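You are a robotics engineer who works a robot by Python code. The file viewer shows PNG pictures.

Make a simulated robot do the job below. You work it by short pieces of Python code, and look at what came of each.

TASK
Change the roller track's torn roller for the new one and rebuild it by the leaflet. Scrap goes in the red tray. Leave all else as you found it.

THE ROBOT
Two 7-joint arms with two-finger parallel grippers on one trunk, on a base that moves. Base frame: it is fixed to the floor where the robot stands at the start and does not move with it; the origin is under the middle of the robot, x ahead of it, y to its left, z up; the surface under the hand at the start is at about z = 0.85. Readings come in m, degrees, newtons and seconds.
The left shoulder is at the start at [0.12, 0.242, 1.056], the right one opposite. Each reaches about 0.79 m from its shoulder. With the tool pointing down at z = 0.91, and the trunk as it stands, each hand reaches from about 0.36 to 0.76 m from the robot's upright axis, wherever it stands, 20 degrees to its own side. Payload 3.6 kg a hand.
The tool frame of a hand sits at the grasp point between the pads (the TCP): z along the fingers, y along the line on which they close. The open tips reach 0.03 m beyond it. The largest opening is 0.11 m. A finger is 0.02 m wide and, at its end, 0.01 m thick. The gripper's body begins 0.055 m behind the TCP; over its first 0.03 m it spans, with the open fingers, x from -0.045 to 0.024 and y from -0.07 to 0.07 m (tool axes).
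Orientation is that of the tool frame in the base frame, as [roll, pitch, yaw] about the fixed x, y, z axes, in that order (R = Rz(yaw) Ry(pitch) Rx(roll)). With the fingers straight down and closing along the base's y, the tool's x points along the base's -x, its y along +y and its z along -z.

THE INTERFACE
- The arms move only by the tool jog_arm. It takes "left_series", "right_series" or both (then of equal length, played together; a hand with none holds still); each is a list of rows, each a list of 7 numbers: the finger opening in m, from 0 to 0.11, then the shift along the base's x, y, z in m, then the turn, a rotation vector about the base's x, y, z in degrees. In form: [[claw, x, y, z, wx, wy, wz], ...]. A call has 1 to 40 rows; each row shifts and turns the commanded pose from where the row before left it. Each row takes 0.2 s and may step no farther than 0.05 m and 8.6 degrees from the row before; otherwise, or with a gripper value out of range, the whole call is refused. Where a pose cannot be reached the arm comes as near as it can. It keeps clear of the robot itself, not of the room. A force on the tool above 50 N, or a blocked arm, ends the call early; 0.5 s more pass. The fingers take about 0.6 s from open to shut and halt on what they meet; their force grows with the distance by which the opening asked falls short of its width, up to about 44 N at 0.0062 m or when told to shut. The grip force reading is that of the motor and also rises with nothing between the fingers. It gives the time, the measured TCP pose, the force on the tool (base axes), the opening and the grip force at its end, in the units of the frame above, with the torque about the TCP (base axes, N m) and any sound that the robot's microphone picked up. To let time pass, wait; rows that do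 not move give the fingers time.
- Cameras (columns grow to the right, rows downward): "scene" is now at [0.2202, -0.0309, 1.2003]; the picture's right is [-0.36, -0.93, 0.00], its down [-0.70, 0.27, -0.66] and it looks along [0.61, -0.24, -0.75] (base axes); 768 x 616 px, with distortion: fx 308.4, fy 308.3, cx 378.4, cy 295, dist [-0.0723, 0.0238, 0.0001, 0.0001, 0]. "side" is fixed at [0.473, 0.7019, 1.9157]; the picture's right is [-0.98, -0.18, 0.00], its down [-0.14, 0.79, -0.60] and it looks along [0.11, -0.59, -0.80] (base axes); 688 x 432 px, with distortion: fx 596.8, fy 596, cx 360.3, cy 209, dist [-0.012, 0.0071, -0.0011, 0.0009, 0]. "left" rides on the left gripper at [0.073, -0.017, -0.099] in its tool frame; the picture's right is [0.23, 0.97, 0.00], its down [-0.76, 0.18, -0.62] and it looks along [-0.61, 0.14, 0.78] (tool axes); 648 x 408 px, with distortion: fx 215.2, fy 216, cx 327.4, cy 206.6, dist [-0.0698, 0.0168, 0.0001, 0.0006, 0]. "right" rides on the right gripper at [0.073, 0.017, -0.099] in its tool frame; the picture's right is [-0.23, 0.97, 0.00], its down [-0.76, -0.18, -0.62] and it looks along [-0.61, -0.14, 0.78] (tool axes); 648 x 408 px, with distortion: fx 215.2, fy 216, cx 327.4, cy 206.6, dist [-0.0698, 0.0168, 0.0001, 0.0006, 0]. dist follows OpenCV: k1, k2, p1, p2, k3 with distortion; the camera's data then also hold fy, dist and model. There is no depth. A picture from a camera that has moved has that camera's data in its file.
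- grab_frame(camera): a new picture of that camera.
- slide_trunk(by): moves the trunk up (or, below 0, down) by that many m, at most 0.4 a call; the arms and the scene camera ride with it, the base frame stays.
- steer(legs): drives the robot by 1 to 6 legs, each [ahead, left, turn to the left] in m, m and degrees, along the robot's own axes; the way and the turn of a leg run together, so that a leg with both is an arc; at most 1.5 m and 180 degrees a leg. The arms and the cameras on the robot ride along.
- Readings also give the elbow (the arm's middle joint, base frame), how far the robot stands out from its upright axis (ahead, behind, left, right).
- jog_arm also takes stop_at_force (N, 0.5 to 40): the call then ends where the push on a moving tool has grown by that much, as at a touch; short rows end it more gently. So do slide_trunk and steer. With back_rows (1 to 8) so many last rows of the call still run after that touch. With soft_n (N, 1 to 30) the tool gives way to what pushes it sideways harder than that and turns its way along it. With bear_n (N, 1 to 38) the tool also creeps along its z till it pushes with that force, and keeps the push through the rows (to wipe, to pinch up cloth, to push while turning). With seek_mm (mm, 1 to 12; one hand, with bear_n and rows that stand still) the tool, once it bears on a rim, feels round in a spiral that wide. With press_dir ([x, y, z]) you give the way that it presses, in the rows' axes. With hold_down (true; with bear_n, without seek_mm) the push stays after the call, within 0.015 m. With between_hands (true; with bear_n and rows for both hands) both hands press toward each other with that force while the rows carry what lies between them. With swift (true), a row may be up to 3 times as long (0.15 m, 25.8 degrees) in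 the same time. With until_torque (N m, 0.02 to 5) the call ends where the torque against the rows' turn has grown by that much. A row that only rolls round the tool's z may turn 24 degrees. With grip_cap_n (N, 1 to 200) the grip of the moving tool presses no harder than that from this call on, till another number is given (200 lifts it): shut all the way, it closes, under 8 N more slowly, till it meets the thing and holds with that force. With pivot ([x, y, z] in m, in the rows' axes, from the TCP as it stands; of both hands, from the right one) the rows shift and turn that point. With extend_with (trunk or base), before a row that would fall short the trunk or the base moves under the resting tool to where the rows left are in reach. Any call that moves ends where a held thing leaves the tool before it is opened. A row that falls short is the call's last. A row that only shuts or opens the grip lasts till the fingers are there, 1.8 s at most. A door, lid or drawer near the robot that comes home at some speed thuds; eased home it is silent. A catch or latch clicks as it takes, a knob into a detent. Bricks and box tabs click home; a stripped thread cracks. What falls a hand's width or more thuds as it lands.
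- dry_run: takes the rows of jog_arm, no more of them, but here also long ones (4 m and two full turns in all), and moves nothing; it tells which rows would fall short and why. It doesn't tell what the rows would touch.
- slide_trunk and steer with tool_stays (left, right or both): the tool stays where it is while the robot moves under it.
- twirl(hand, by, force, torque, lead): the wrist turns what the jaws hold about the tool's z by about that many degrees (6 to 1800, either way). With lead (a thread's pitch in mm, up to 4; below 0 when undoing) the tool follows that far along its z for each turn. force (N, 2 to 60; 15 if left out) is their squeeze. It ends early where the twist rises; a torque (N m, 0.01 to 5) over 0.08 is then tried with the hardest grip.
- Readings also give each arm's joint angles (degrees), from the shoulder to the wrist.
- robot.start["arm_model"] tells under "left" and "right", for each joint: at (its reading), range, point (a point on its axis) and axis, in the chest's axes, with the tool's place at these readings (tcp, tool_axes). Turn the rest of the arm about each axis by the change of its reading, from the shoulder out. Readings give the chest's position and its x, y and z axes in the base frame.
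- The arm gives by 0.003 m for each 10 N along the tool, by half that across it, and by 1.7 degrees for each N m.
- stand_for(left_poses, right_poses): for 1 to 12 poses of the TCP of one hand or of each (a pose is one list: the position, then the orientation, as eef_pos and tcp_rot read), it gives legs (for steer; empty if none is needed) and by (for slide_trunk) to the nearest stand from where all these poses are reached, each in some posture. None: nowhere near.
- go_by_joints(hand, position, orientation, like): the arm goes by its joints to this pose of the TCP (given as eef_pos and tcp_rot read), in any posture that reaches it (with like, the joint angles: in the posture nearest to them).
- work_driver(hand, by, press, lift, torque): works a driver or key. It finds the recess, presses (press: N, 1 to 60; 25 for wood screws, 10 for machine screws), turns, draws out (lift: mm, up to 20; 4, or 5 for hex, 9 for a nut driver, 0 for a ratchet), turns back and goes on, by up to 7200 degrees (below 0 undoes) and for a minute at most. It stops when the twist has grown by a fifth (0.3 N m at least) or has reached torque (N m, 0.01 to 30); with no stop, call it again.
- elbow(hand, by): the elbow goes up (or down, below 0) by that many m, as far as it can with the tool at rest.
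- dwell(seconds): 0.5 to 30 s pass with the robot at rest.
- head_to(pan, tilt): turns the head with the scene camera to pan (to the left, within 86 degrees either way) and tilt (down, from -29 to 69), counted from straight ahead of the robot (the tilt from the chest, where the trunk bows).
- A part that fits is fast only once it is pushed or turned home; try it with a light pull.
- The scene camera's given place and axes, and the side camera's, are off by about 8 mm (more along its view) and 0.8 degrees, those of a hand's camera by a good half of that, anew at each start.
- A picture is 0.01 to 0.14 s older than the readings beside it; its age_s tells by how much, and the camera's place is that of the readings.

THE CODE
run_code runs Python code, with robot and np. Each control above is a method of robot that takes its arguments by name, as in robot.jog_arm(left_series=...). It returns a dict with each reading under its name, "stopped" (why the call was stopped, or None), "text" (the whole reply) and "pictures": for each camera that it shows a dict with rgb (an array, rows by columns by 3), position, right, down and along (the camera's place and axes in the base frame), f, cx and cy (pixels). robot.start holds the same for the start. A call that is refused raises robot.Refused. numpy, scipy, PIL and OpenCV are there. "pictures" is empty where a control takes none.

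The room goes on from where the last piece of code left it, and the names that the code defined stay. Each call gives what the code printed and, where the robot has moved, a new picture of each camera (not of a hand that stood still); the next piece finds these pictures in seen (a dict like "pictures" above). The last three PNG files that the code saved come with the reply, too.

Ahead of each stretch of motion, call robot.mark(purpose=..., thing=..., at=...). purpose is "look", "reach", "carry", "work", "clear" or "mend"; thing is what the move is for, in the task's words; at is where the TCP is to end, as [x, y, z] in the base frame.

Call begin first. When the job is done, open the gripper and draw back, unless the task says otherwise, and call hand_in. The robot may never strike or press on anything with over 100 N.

Request:
begin()

```text
The code runs in /workdir/runs/start0.
t: 0.0
left_eef_pos: [0.4708, 0.1873, 1.0556]
left_tcp_rot: [-180.0, 0.0, -179.9]
left_contact_force: [-1.1, -0.3, -0.1]
left_ft_torque: [-0.02, -0.02, -0.03]
left_width: 0.11
left_finger_force: 0.2
left_joint angles: [139.5, 43.2, -95.9, 107.7, 160.5, -122.3, 107.8]
left_elbow: [0.3255, 0.4343, 1.1871]
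right_eef_pos: [0.4483, -0.133, 1.0694]
right_tcp_rot: [-180.0, -0.2, -179.9]
right_contact_force: [-0.1, 0.7, -0.2]
right_ft_torque: [-0.02, -0.01, 0.02]
right_width: 0.1101
right_finger_force: 0.1
right_joint angles: [142.3, 35.3, -95.1, 108.1, -97.1, 118.2, -146.7]
right_elbow: [0.3421, -0.3995, 1.2135]
trunk travel left (down, up): [-0.175, 0.588]
robot x, y, heading: [-0.0017, 0.0019, 0.1]
stands out: [0.526, 0.277, 0.499, 0.46]
chest position: [0.1013, -0.0002, 1.0623]
chest axes: [[0.9594, 0.0, -0.2819], [0.0, 1.0, 0.0], [0.2819, 0.0, 0.9594]]
head pan, tilt: [-21.3, 48.9]
at 0 s; pictures: scene, right, left, side
```

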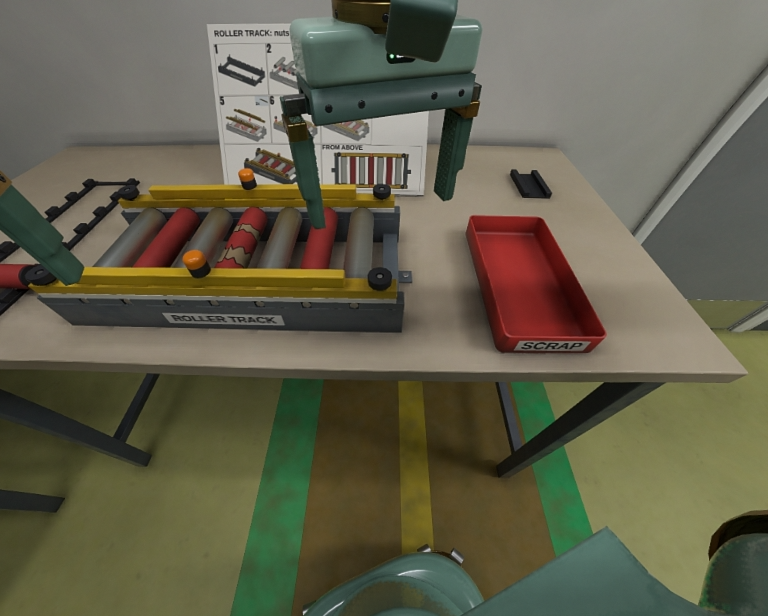

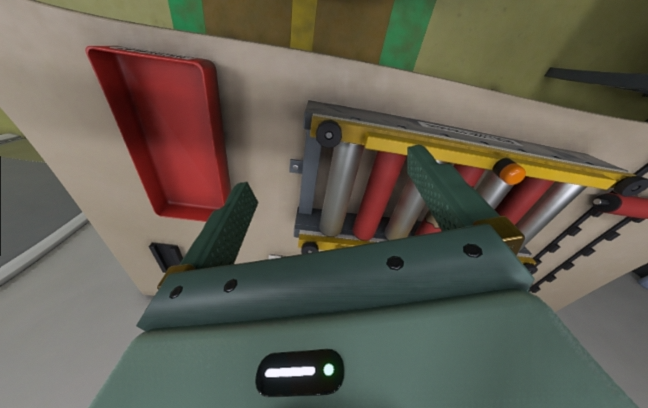

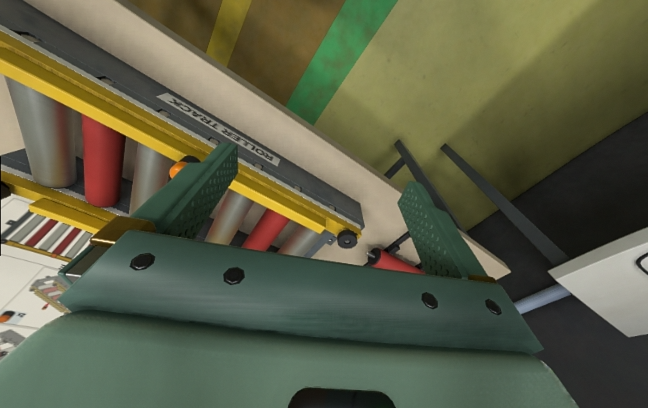

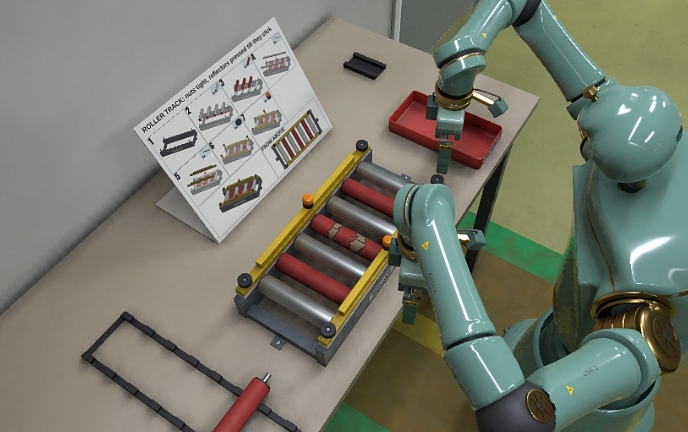

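```python
from PIL import Image
import cv2, os
print(robot.start.keys())
P=robot.start['pictures']
for k,v in P.items():
    print(k,{a:(b if a!='rgb' else b.shape) for a,b in v.items()})
def crop(img,box,s,name):
    x0,y0,x1,y1=box
    im=cv2.resize(img[y0:y1,x0:x1],None,fx=s,fy=s,interpolation=cv2.INTER_CUBIC)
    Image.fromarray(im).save(name)
crop(P['side']['rgb'],(125,10,345,250),5,'a.png')
crop(P['scene']['rgb'],(195,10,445,210),5,'b.png')
crop(P['side']['rgb'],(220,125,460,380),4,'c.png')
print(robot.start['arm_model'])
print(os.getcwd(), os.listdir('.'))
```

```text
dict_keys(['stopped', 'text', 't', 'left_eef_pos', 'left_tcp_rot', 'left_contact_force', 'left_ft_torque', 'left_width', 'left_finger_force', 'left_joint angles', 'left_elbow', 'right_eef_pos', 'right_tcp_rot', 'right_contact_force', 'right_ft_torque', 'right_width', 'right_finger_force', 'right_joint angles', 'right_elbow', 'trunk travel left (down, up)', 'robot x, y, heading', 'stands out', 'chest position', 'chest axes', 'head pan, tilt', 'pictures', 'arm_model'])
scene {'position': array([ 0.2202, -0.0309,  1.2003]), 'right': array([-3.638e-01, -9.315e-01,  3.000e-04]), 'down': array([-0.7026,  0.2742, -0.6567]), 'along': array([ 0.6116, -0.2391, -0.7542]), 'f': 308.4, 'cx': 378.4, 'cy': 295.0, 'fy': 308.3, 'dist': array([-0.0723,  0.0238,  0.0001,  0.0001,  0.    ]), 'model': 'radial', 'age_s': 0.082, 'rgb': (616, 768, 3)}
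right {'position': array([ 0.3756, -0.1155,  1.168 ]), 'right': array([ 0.2273,  0.9738, -0.0011]), 'down': array([ 0.763 , -0.1773,  0.6217]), 'along': array([ 0.6052, -0.1421, -0.7833]), 'f': 215.2, 'cx': 327.4, 'cy': 206.6, 'fy': 216.0, 'dist': array([-0.0698,  0.0168,  0.0001,  0.0006,  0.    ]), 'model': 'radial', 'age_s': 0.079, 'rgb': (408, 648, 3)}
left {'position': array([0.398 , 0.1696, 1.1554]), 'right': array([-0.2279,  0.9737, -0.0014]), 'down': array([0.7611, 0.1791, 0.6234]), 'along': array([ 0.6072,  0.1409, -0.7819]), 'f': 215.2, 'cx': 327.4, 'cy': 206.6, 'fy': 216.0, 'dist': array([-0.0698,  0.0168,  0.0001,  0.0006,  0.    ]), 'model': 'radial', 'age_s': 0.094, 'rgb': (408, 648, 3)}
side {'position': array([0.473 , 0.7019, 1.9157]), 'right': array([-0.9837, -0.18  ,  0.    ]), 'down': array([-0.1439,  0.7862, -0.6009]), 'along': array([ 0.1082, -0.5911, -0.7993]), 'f': 596.8, 'cx': 360.3, 'cy': 209.0, 'fy': 596.0, 'dist': array([-0.012 ,  0.0071, -0.0011,  0.0009,  0.    ]), 'model': 'radial', 'age_s': 0.084, 'rgb': (432, 688, 3)}
{'left': {'at': [139.51, 43.17, -95.9, 107.71, 160.45, -122.34, 107.78], 'range': [[-66.0, 170.0], [-23.0, 147.0], [-147.0, 147.0], [2.0, 144.0], [-164.0, 164.0], [-164.0, 164.0], [-172.0, 172.0]], 'point': [[0.0192, 0.1737, 0.0001], [0.0192, 0.2417, 0.0001], [0.0635, 0.3057, 0.0521], [0.182, 0.434, 0.1864], [0.2321, 0.3637, 0.2299], [0.3009, 0.1876, 0.281], [0.3164, 0.1876, 0.2282]], 'axis': [[0.0, -1.0, 0.0], [-0.7609, 0.0, 0.6488], [-0.4732, -0.6842, -0.555], [0.7113, 0.0749, -0.6989], [-0.3511, 0.8992, -0.2609], [-0.9325, 0.2638, 0.2469], [-0.2824, 0.0003, 0.9593]], 'slides': [False, False, False, False, False, False, False], 'tcp': [0.3546, 0.1875, 0.0987], 'tool_axes': [[-0.9593, -0.0009, -0.2824], [-0.0008, 1.0, -0.0005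], [0.2824, -0.0003, -0.9593]]}, 'right': {'at': [142.31, 35.27, -95.08, 108.11, -97.1, 118.21, -146.66], 'range': [[-66.0, 170.0], [-23.0, 147.0], [-147.0, 147.0], [2.0, 144.0], [-164.0, 164.0], [-164.0, 164.0], [-172.0, 172.0]], 'point': [[0.0192, -0.1737, 0.0001], [0.0192, -0.2417, 0.0001], [0.0659, -0.2958, 0.0606], [0.1871, -0.3982, 0.2135], [0.2274, -0.3191, 0.2517], [0.2755, -0.1325, 0.287], [0.291, -0.1325, 0.2343]], 'axis': [[0.0, -1.0, 0.0], [0.7917, 0.0, -0.6109], [0.4988, -0.5775, 0.6464], [-0.7573, 0.0723, 0.649], [0.2456, 0.9524, 0.1805], [-0.316, 0.7231, -0.6142], [0.2816, -0.0003, -0.9595]], 'slides': [False, False, False, False, False, False, False], 'tcp': [0.329, -0.1326, 0.1047], 'tool_axes': [[-0.9595, -0.0003, -0.2816], [-0.0002, 1.0, -0.0004], [0.2816, -0.0003, -0.9595]]}}
/workdir/runs/start0 ['now.json', '.link', '.new', 'a.png', '.mark', 'c.png', '.shown', 'printed.txt', 'pics', 'b.png']
at 0 s; pictures: a.png, b.png, c.png
```

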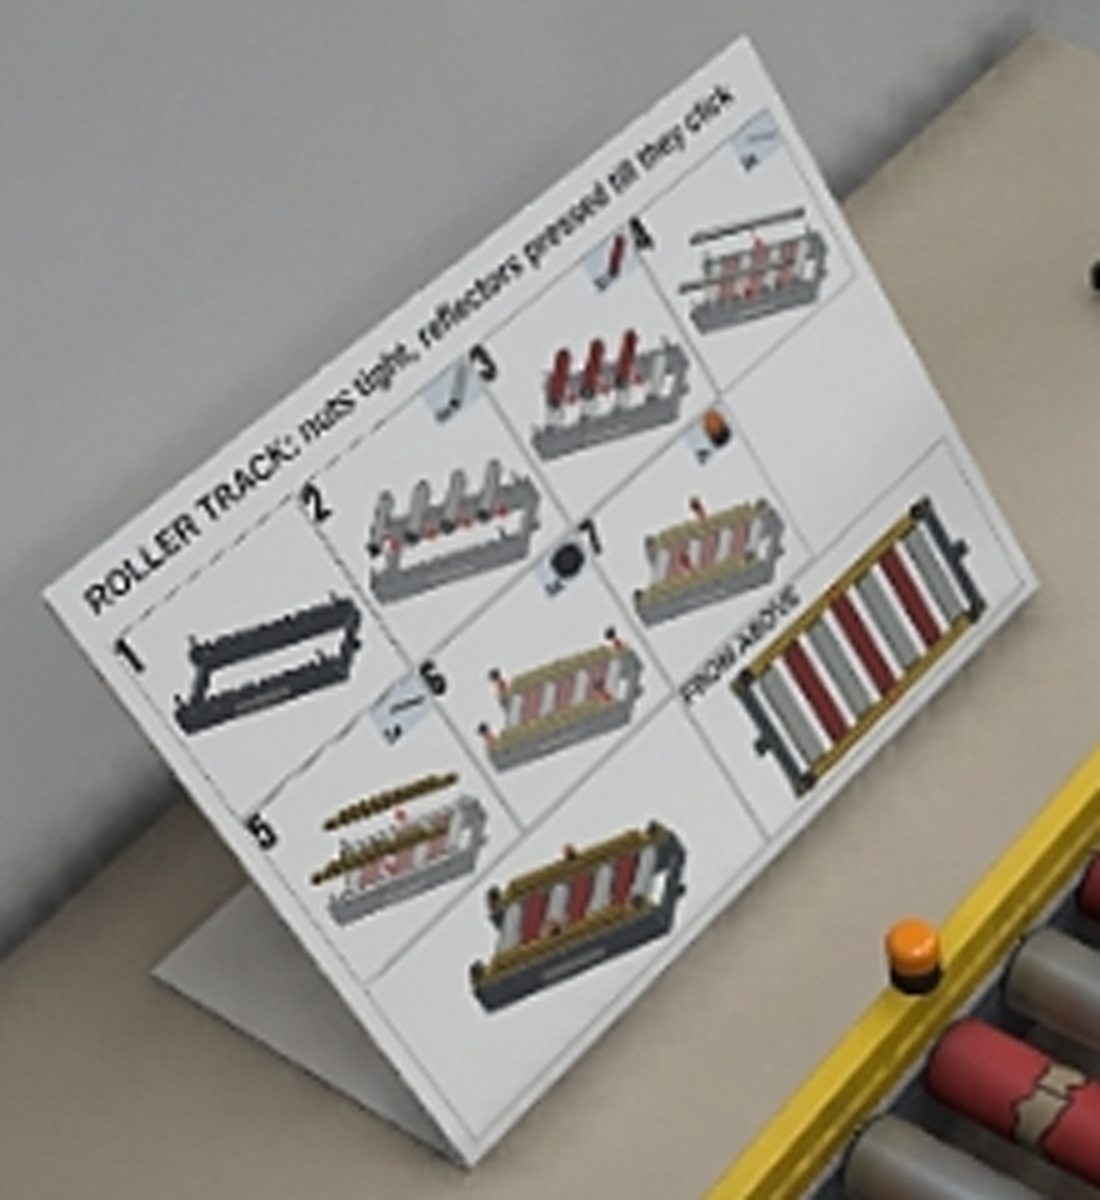

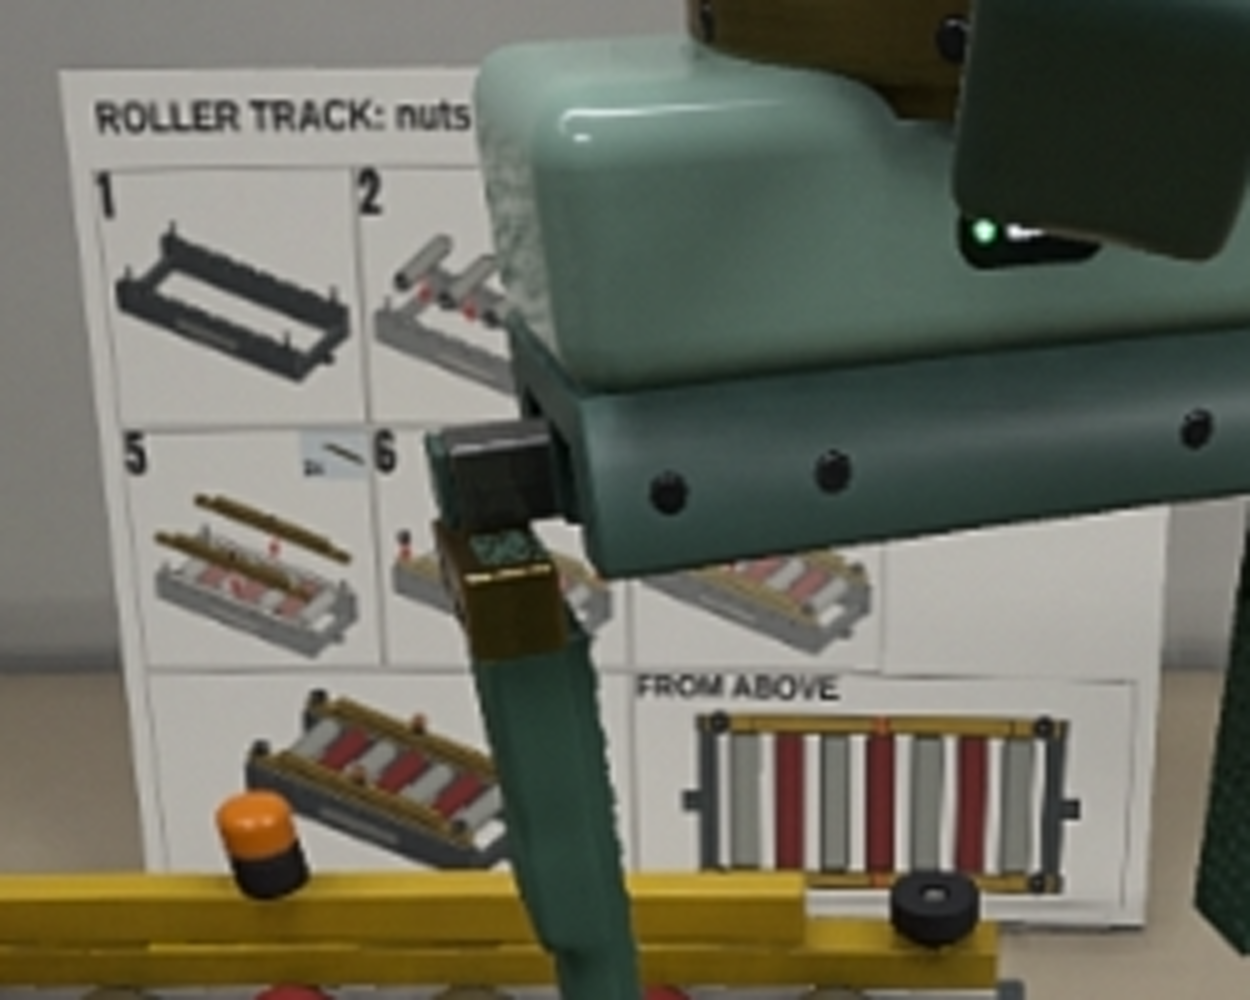

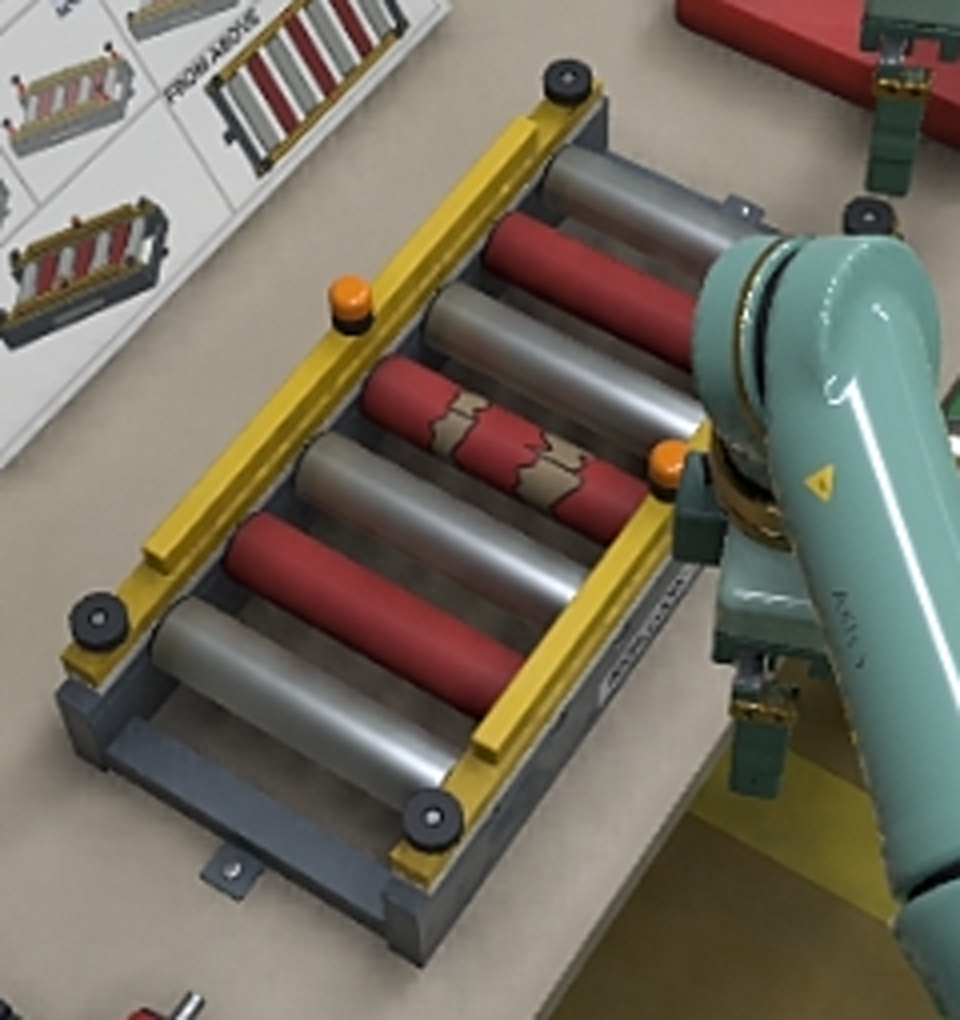

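```python
def avg(cam,n=6):
    fr=[robot.grab_frame(camera=cam) for i in range(n)]
    ps=[f['pictures'][cam] if 'pictures' in f else f for f in fr]
    p=dict(ps[-1]); p['rgb']=np.clip(np.mean([q['rgb'].astype(float) for q in ps],0)+.5,0,255).astype(np.uint8)
    return p
A0={c:avg(c) for c in ['scene','side','left','right']}
def crop(img,box,s,name,grid=False,gamma=1.0):
    if isinstance(img,dict): img=img['rgb']
    x0,y0,x1,y1=box
    x0=max(0,x0);y0=max(0,y0);x1=min(img.shape[1],x1);y1=min(img.shape[0],y1)
    sub=img[y0:y1,x0:x1]
    if gamma!=1: sub=(255*(sub/255.)**gamma).astype(np.uint8)
    im=cv2.resize(sub,None,fx=s,fy=s,interpolation=cv2.INTER_LANCZOS4).copy()
    if grid:
        g=grid if grid is not True else 10
        for x in range((x0+g-1)//g*g,x1,g):
            X=int((x-x0+.5)*s); cv2.line(im,(X,0),(X,8),(255,255,0),1); cv2.putText(im,str(x),(X-12,20),0,.38,(0,255,255),1)
        for y in range((y0+g-1)//g*g,y1,g):
            Y=int((y-y0+.5)*s); cv2.line(im,(0,Y),(8,Y),(255,255,0),1); cv2.putText(im,str(y),(10,Y+4),0,.38,(0,255,255),1)
        for x in range((x0+g-1)//g*g,x1,g):
            for y in range((y0+g-1)//g*g,y1,g):
                cv2.circle(im,(int((x-x0+.5)*s),int((y-y0+.5)*s)),1,(0,255,255),-1)
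    if name: Image.fromarray(im).save(name)
    return im
crop(A0['scene'],(0,150,230,350),6,'a.png',gamma=.8)
crop(A0['scene'],(200,150,430,350),6,'b.png',gamma=.8)
crop(A0['right'],(270,80,648,300),4,'c.png',gamma=.8)
```

```text
at 0 s; pictures: a.png, b.png, c.png
```

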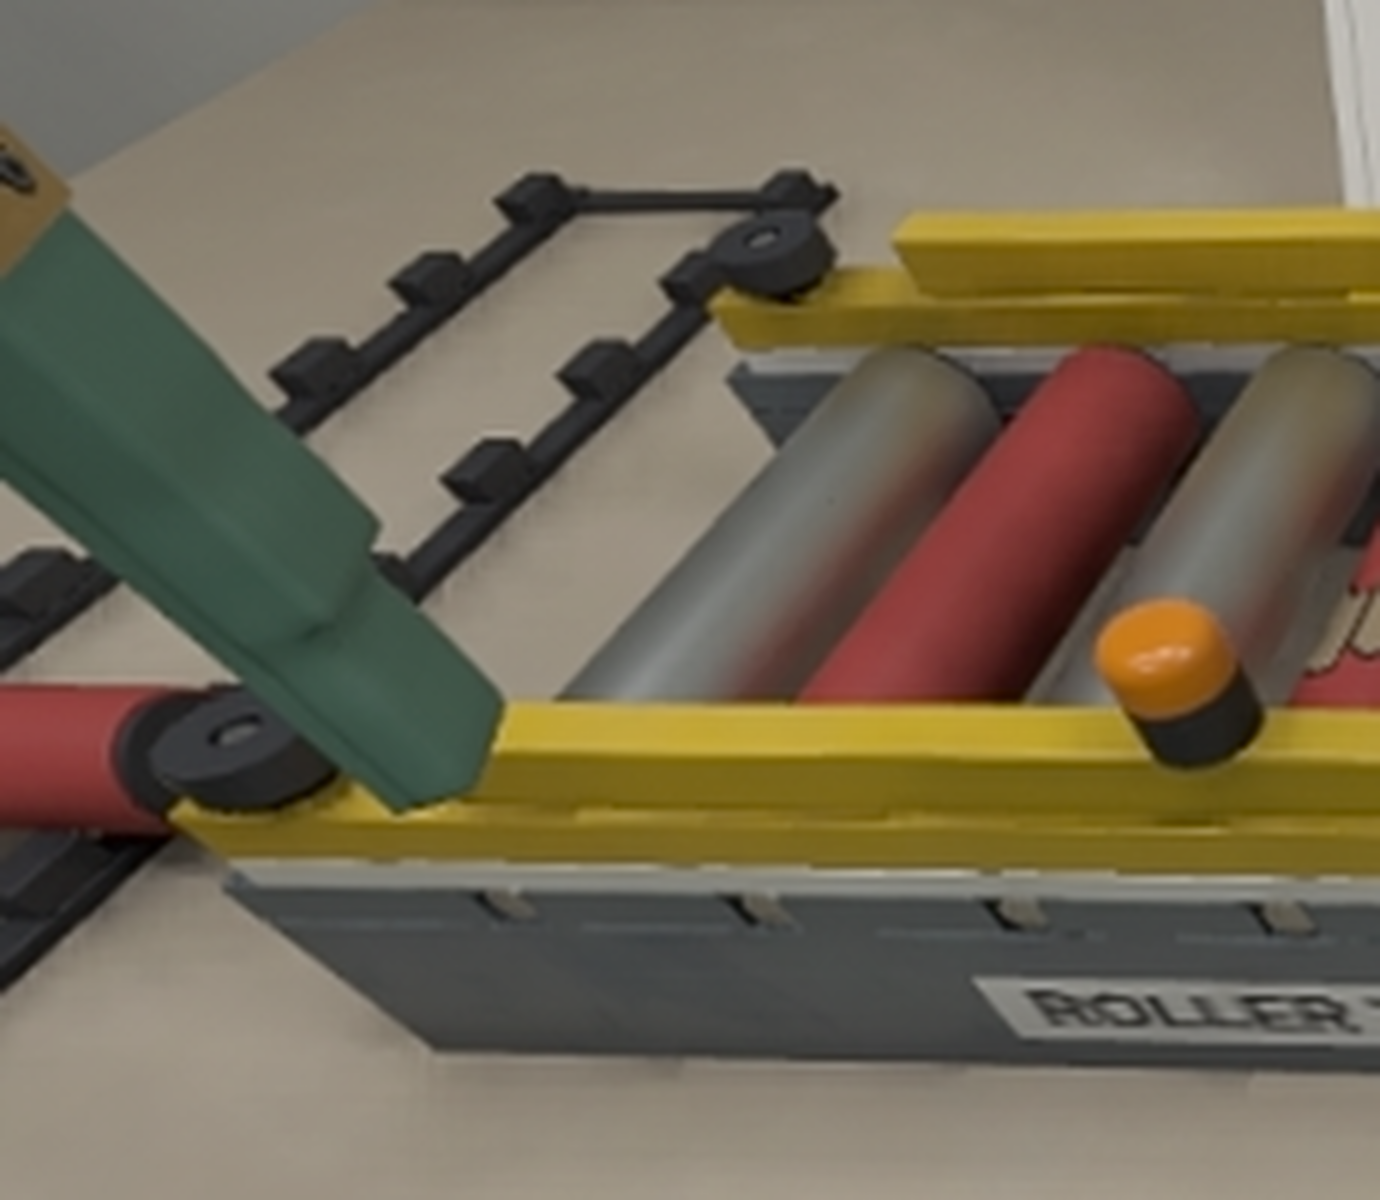

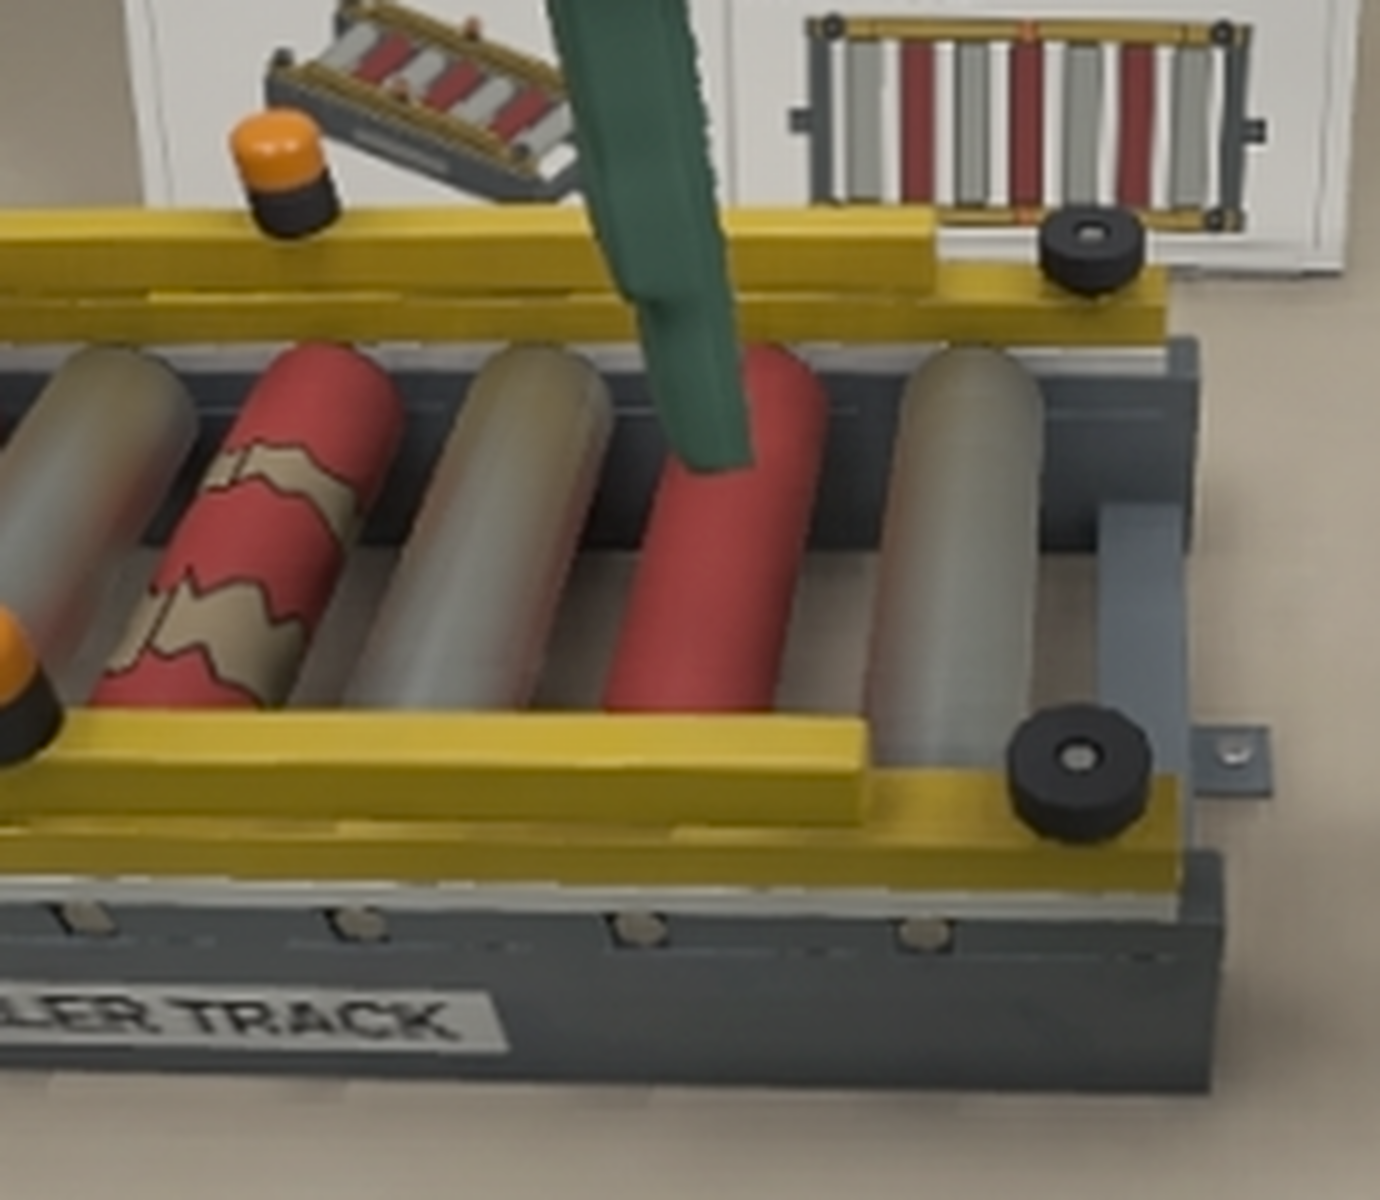

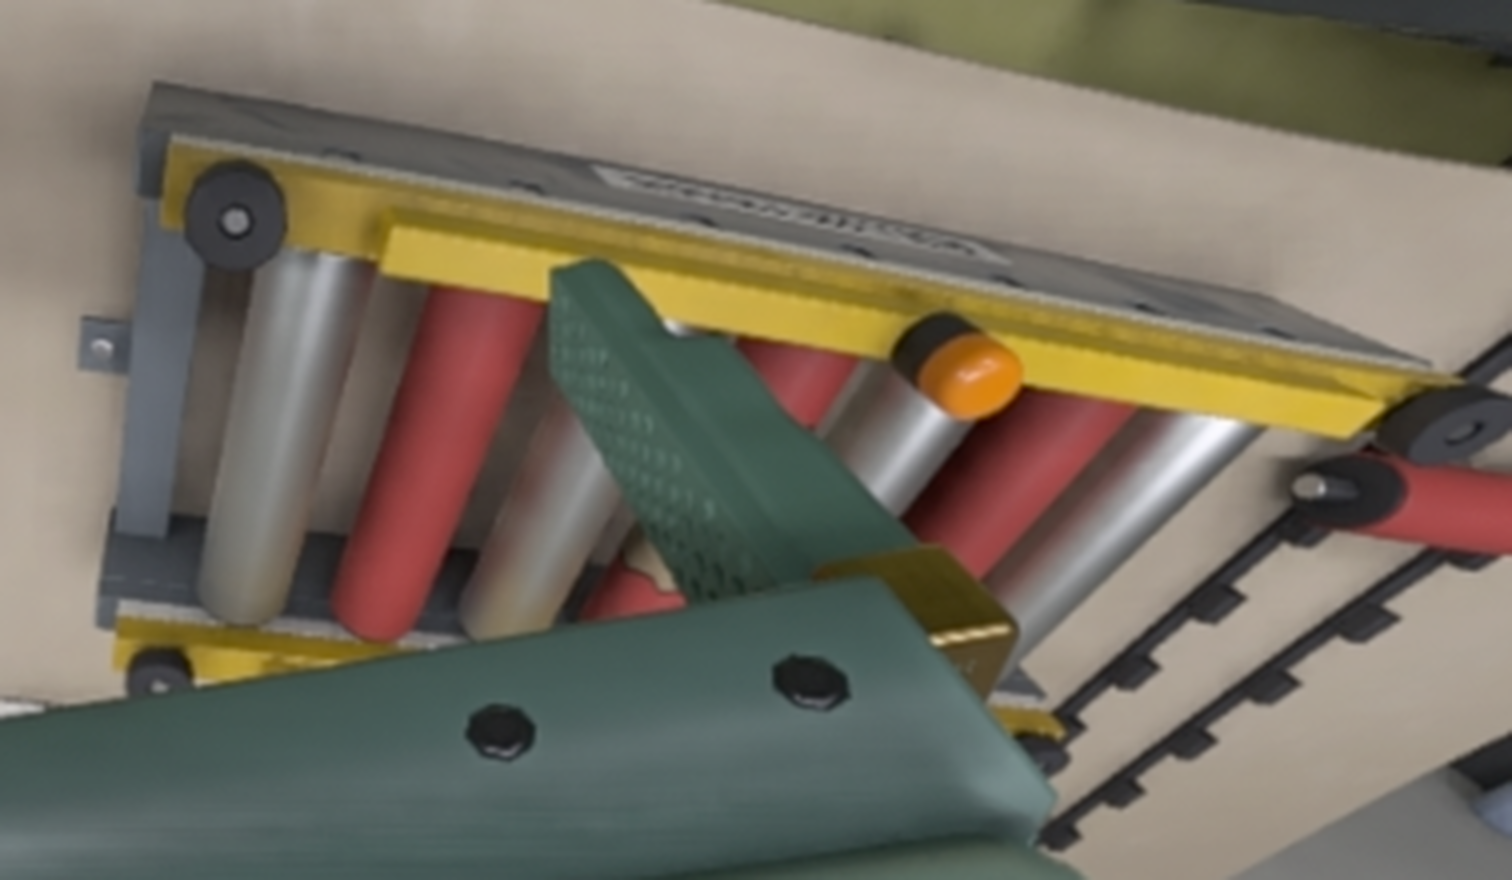

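```python
from scipy.spatial.transform import Rotation as Rot
from scipy.optimize import least_squares
def KD(p):
    return np.array([[p['f'],0,p['cx']],[0,p.get('fy',p['f']),p['cy']],[0,0,1.]]),np.array(p['dist'],float)
def Rc(p):
    R=np.array([p['right'],p['down'],p['along']],float)
    U,_,Vt=np.linalg.svd(R); return U@Vt
def ray(p,uv):
    K,D=KD(p)
    n=cv2.undistortPointsIter(np.array([[uv]],float),K,D,None,None,(3,50,1e-10))[0,0]
    d=Rc(p).T@np.array([n[0],n[1],1]); return np.array(p['position'],float),d/np.linalg.norm(d)
def proj(p,X):
    K,D=KD(p); X=np.atleast_2d(X).astype(float)
    Y=(X-p['position'])@Rc(p).T
    x=Y[:,0]/Y[:,2];y=Y[:,1]/Y[:,2];r2=x*x+y*y
    k=1+D[0]*r2+D[1]*r2**2+D[4]*r2**3
    xd=x*k+2*D[2]*x*y+D[3]*(r2+2*x*x); yd=y*k+D[2]*(r2+2*y*y)+2*D[3]*x*y
    return np.c_[K[0,0]*xd+K[0,2],K[1,1]*yd+K[1,2]]
def onz(p,uv,z):
    o,d=ray(p,uv); return o+d*(z-o[2])/d[2]
def tri(obs):
    A=np.zeros((3,3));b=np.zeros(3)
    for p,uv in obs:
        o,d=ray(p,uv);M=np.eye(3)-np.outer(d,d);A+=M;b+=M@o
    X=np.linalg.solve(A,b)
    return X,[np.round(proj(p,X)[0]-uv,1) for p,uv in obs]
np.set_printoptions(precision=4,suppress=True,linewidth=160)
def sheet(items,name,h=14,s=12,cols=4,gamma=.6):
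    tiles=[]
    for p,(u,v) in items:
        img=cv2.copyMakeBorder(p['rgb'],50,50,50,50,cv2.BORDER_CONSTANT)
        u=int(round(u));v=int(round(v))
        sub=img[v-h+50:v+h+51,u-h+50:u+h+51]
        sub=(255*(sub/255.)**gamma).astype(np.uint8)
        t=cv2.resize(sub,None,fx=s,fy=s,interpolation=cv2.INTER_CUBIC).copy()
        for a in range(u-h,u+h+1):
            for b in range(v-h,v+h+1):
                if a%5==0 and b%5==0: cv2.circle(t,(int((a-u+h+.5)*s),int((b-v+h+.5)*s)),1,(0,255,255),-1)
        for a in range(u-h,u+h+1):
            if a%5==0: cv2.putText(t,str(a),(int((a-u+h+.5)*s)-12,12),0,.38,(0,255,0),1)
        for b in range(v-h,v+h+1):
            if b%5==0: cv2.putText(t,str(b),(0,int((b-v+h+.5)*s)+4),0,.38,(0,255,0),1)
        tiles.append(t)
    while len(tiles)%cols: tiles.append(np.zeros_like(tiles[0]))
    Image.fromarray(np.vstack([np.hstack(tiles[i:i+cols]) for i in range(0,len(tiles),cols)])).save(name)
sc,sd,lf,rt=A0['scene'],A0['side'],A0['left'],A0['right']
sheet([(sc,(39,272)),(sc,(127,190)),(sc,(380,276)),(sc,(382,189)),
       (sd,(328,329)),(sd,(244,280)),(sd,(437,179)),(sd,(361,145)),
       (rt,(634,187)),(rt,(528,268)),(rt,(328,135)),(rt,(310,250)),
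       (lf,(347,241)),(sc,(405,275)),(sd,(278,343)),(rt,(295,167))],'a.png')
crop(sd,(60,290,360,432),5,'b.png',grid=20)
crop(lf,(0,0,450,300),3,'c.png',grid=20)
```

```text
at 0 s; pictures: a.png, b.png, c.png
```

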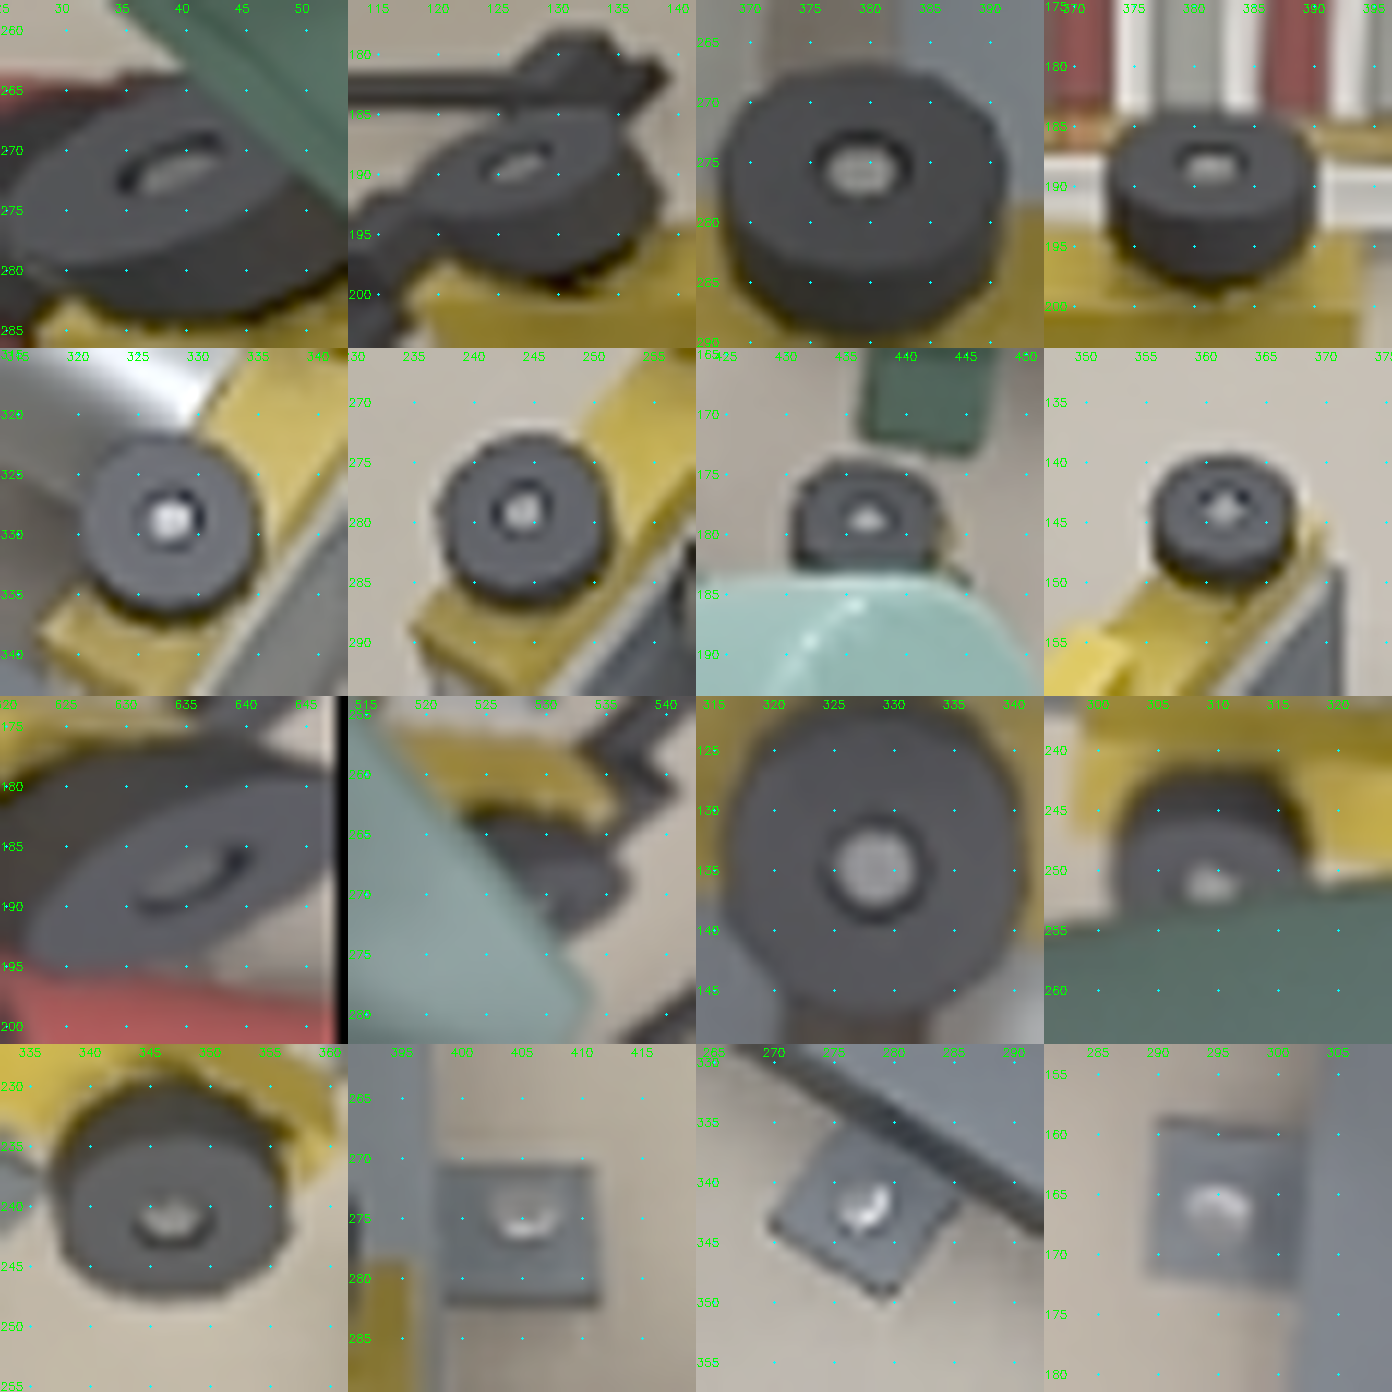

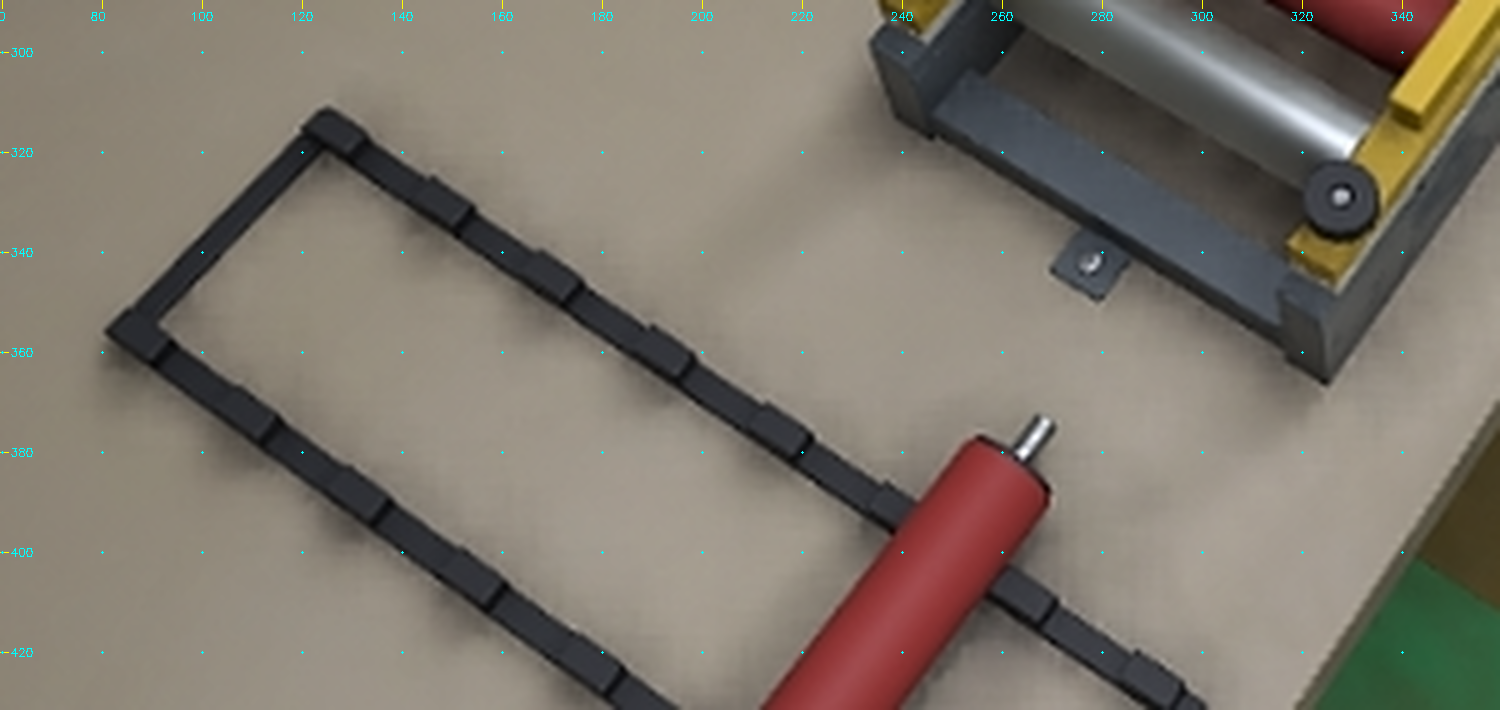

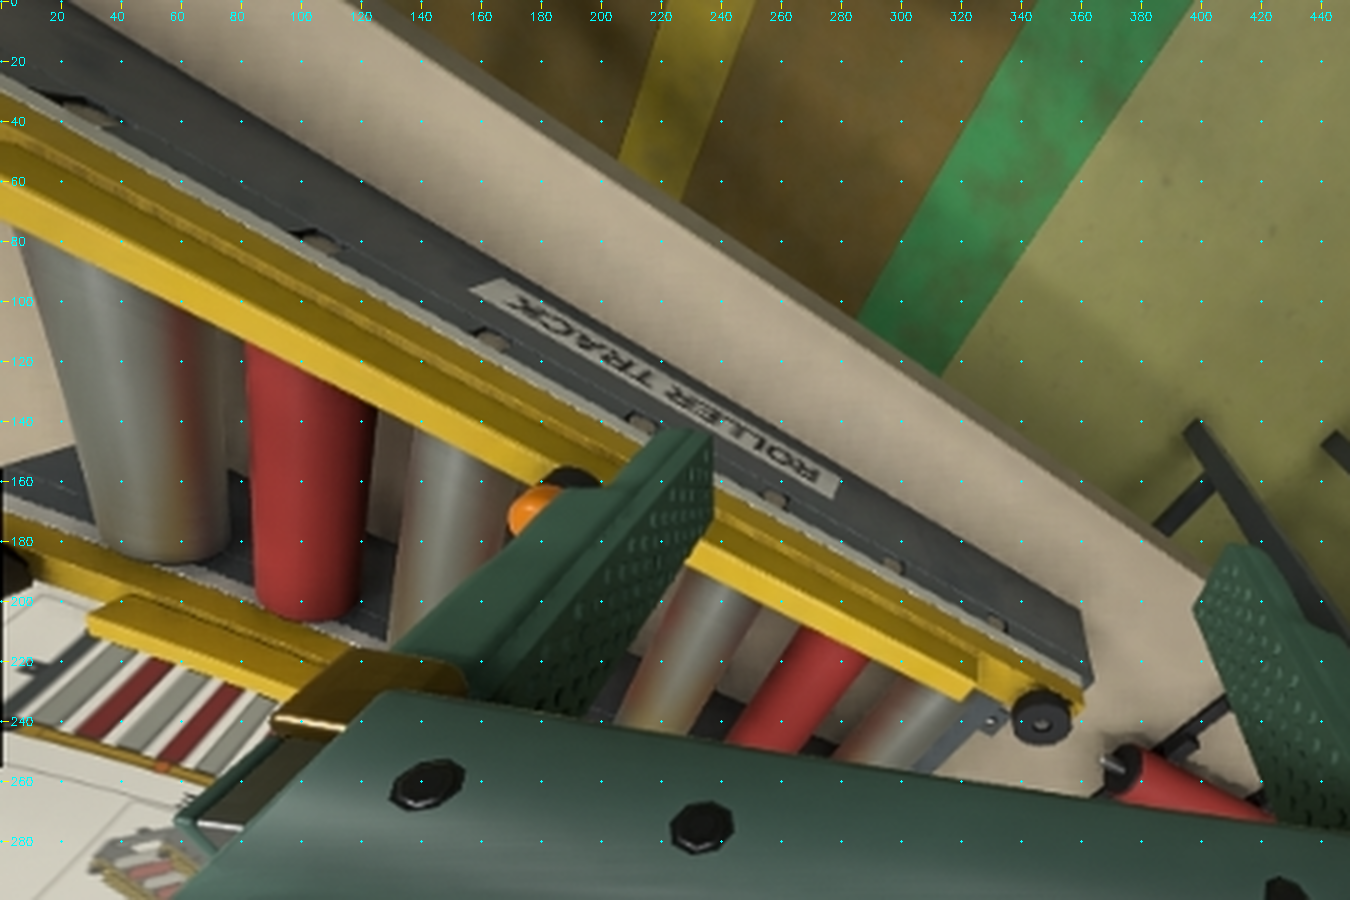

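```python
sheet([(sc,(195,260)),(sd,(386,240)),(rt,(513,174)),(lf,(180,170)),
       (sc,(246,175)),(sd,(307,199)),(sd,(405,178)),(lf,(330,240)),
       (sc,(401,331)),(rt,(309,101)),(sc,(72,325)),(sd,(325,365)),
       (lf,(360,203)),(rt,(586,154)),(rt,(597,202)),(sd,(268,374))],'a.png')
sheet([(sc,(344,270)),(rt,(367,140)),(sc,(356,186)),(sd,(351,155)),
       (sc,(150,190)),(sd,(258,263)),(sd,(341,311)),(lf,(322,230)),
       (rt,(612,185)),(lf,(35,208)),(sc,(208,24)),(sd,(134,129)),
       (sc,(424,195)),(sd,(333,126)),(lf,(368,254)),(sd,(219,243))],'b.png')
crop(sd,(330,20,560,230),5,'c.png',grid=20)
```

```text
at 0 s; pictures: a.png, b.png, c.png
```

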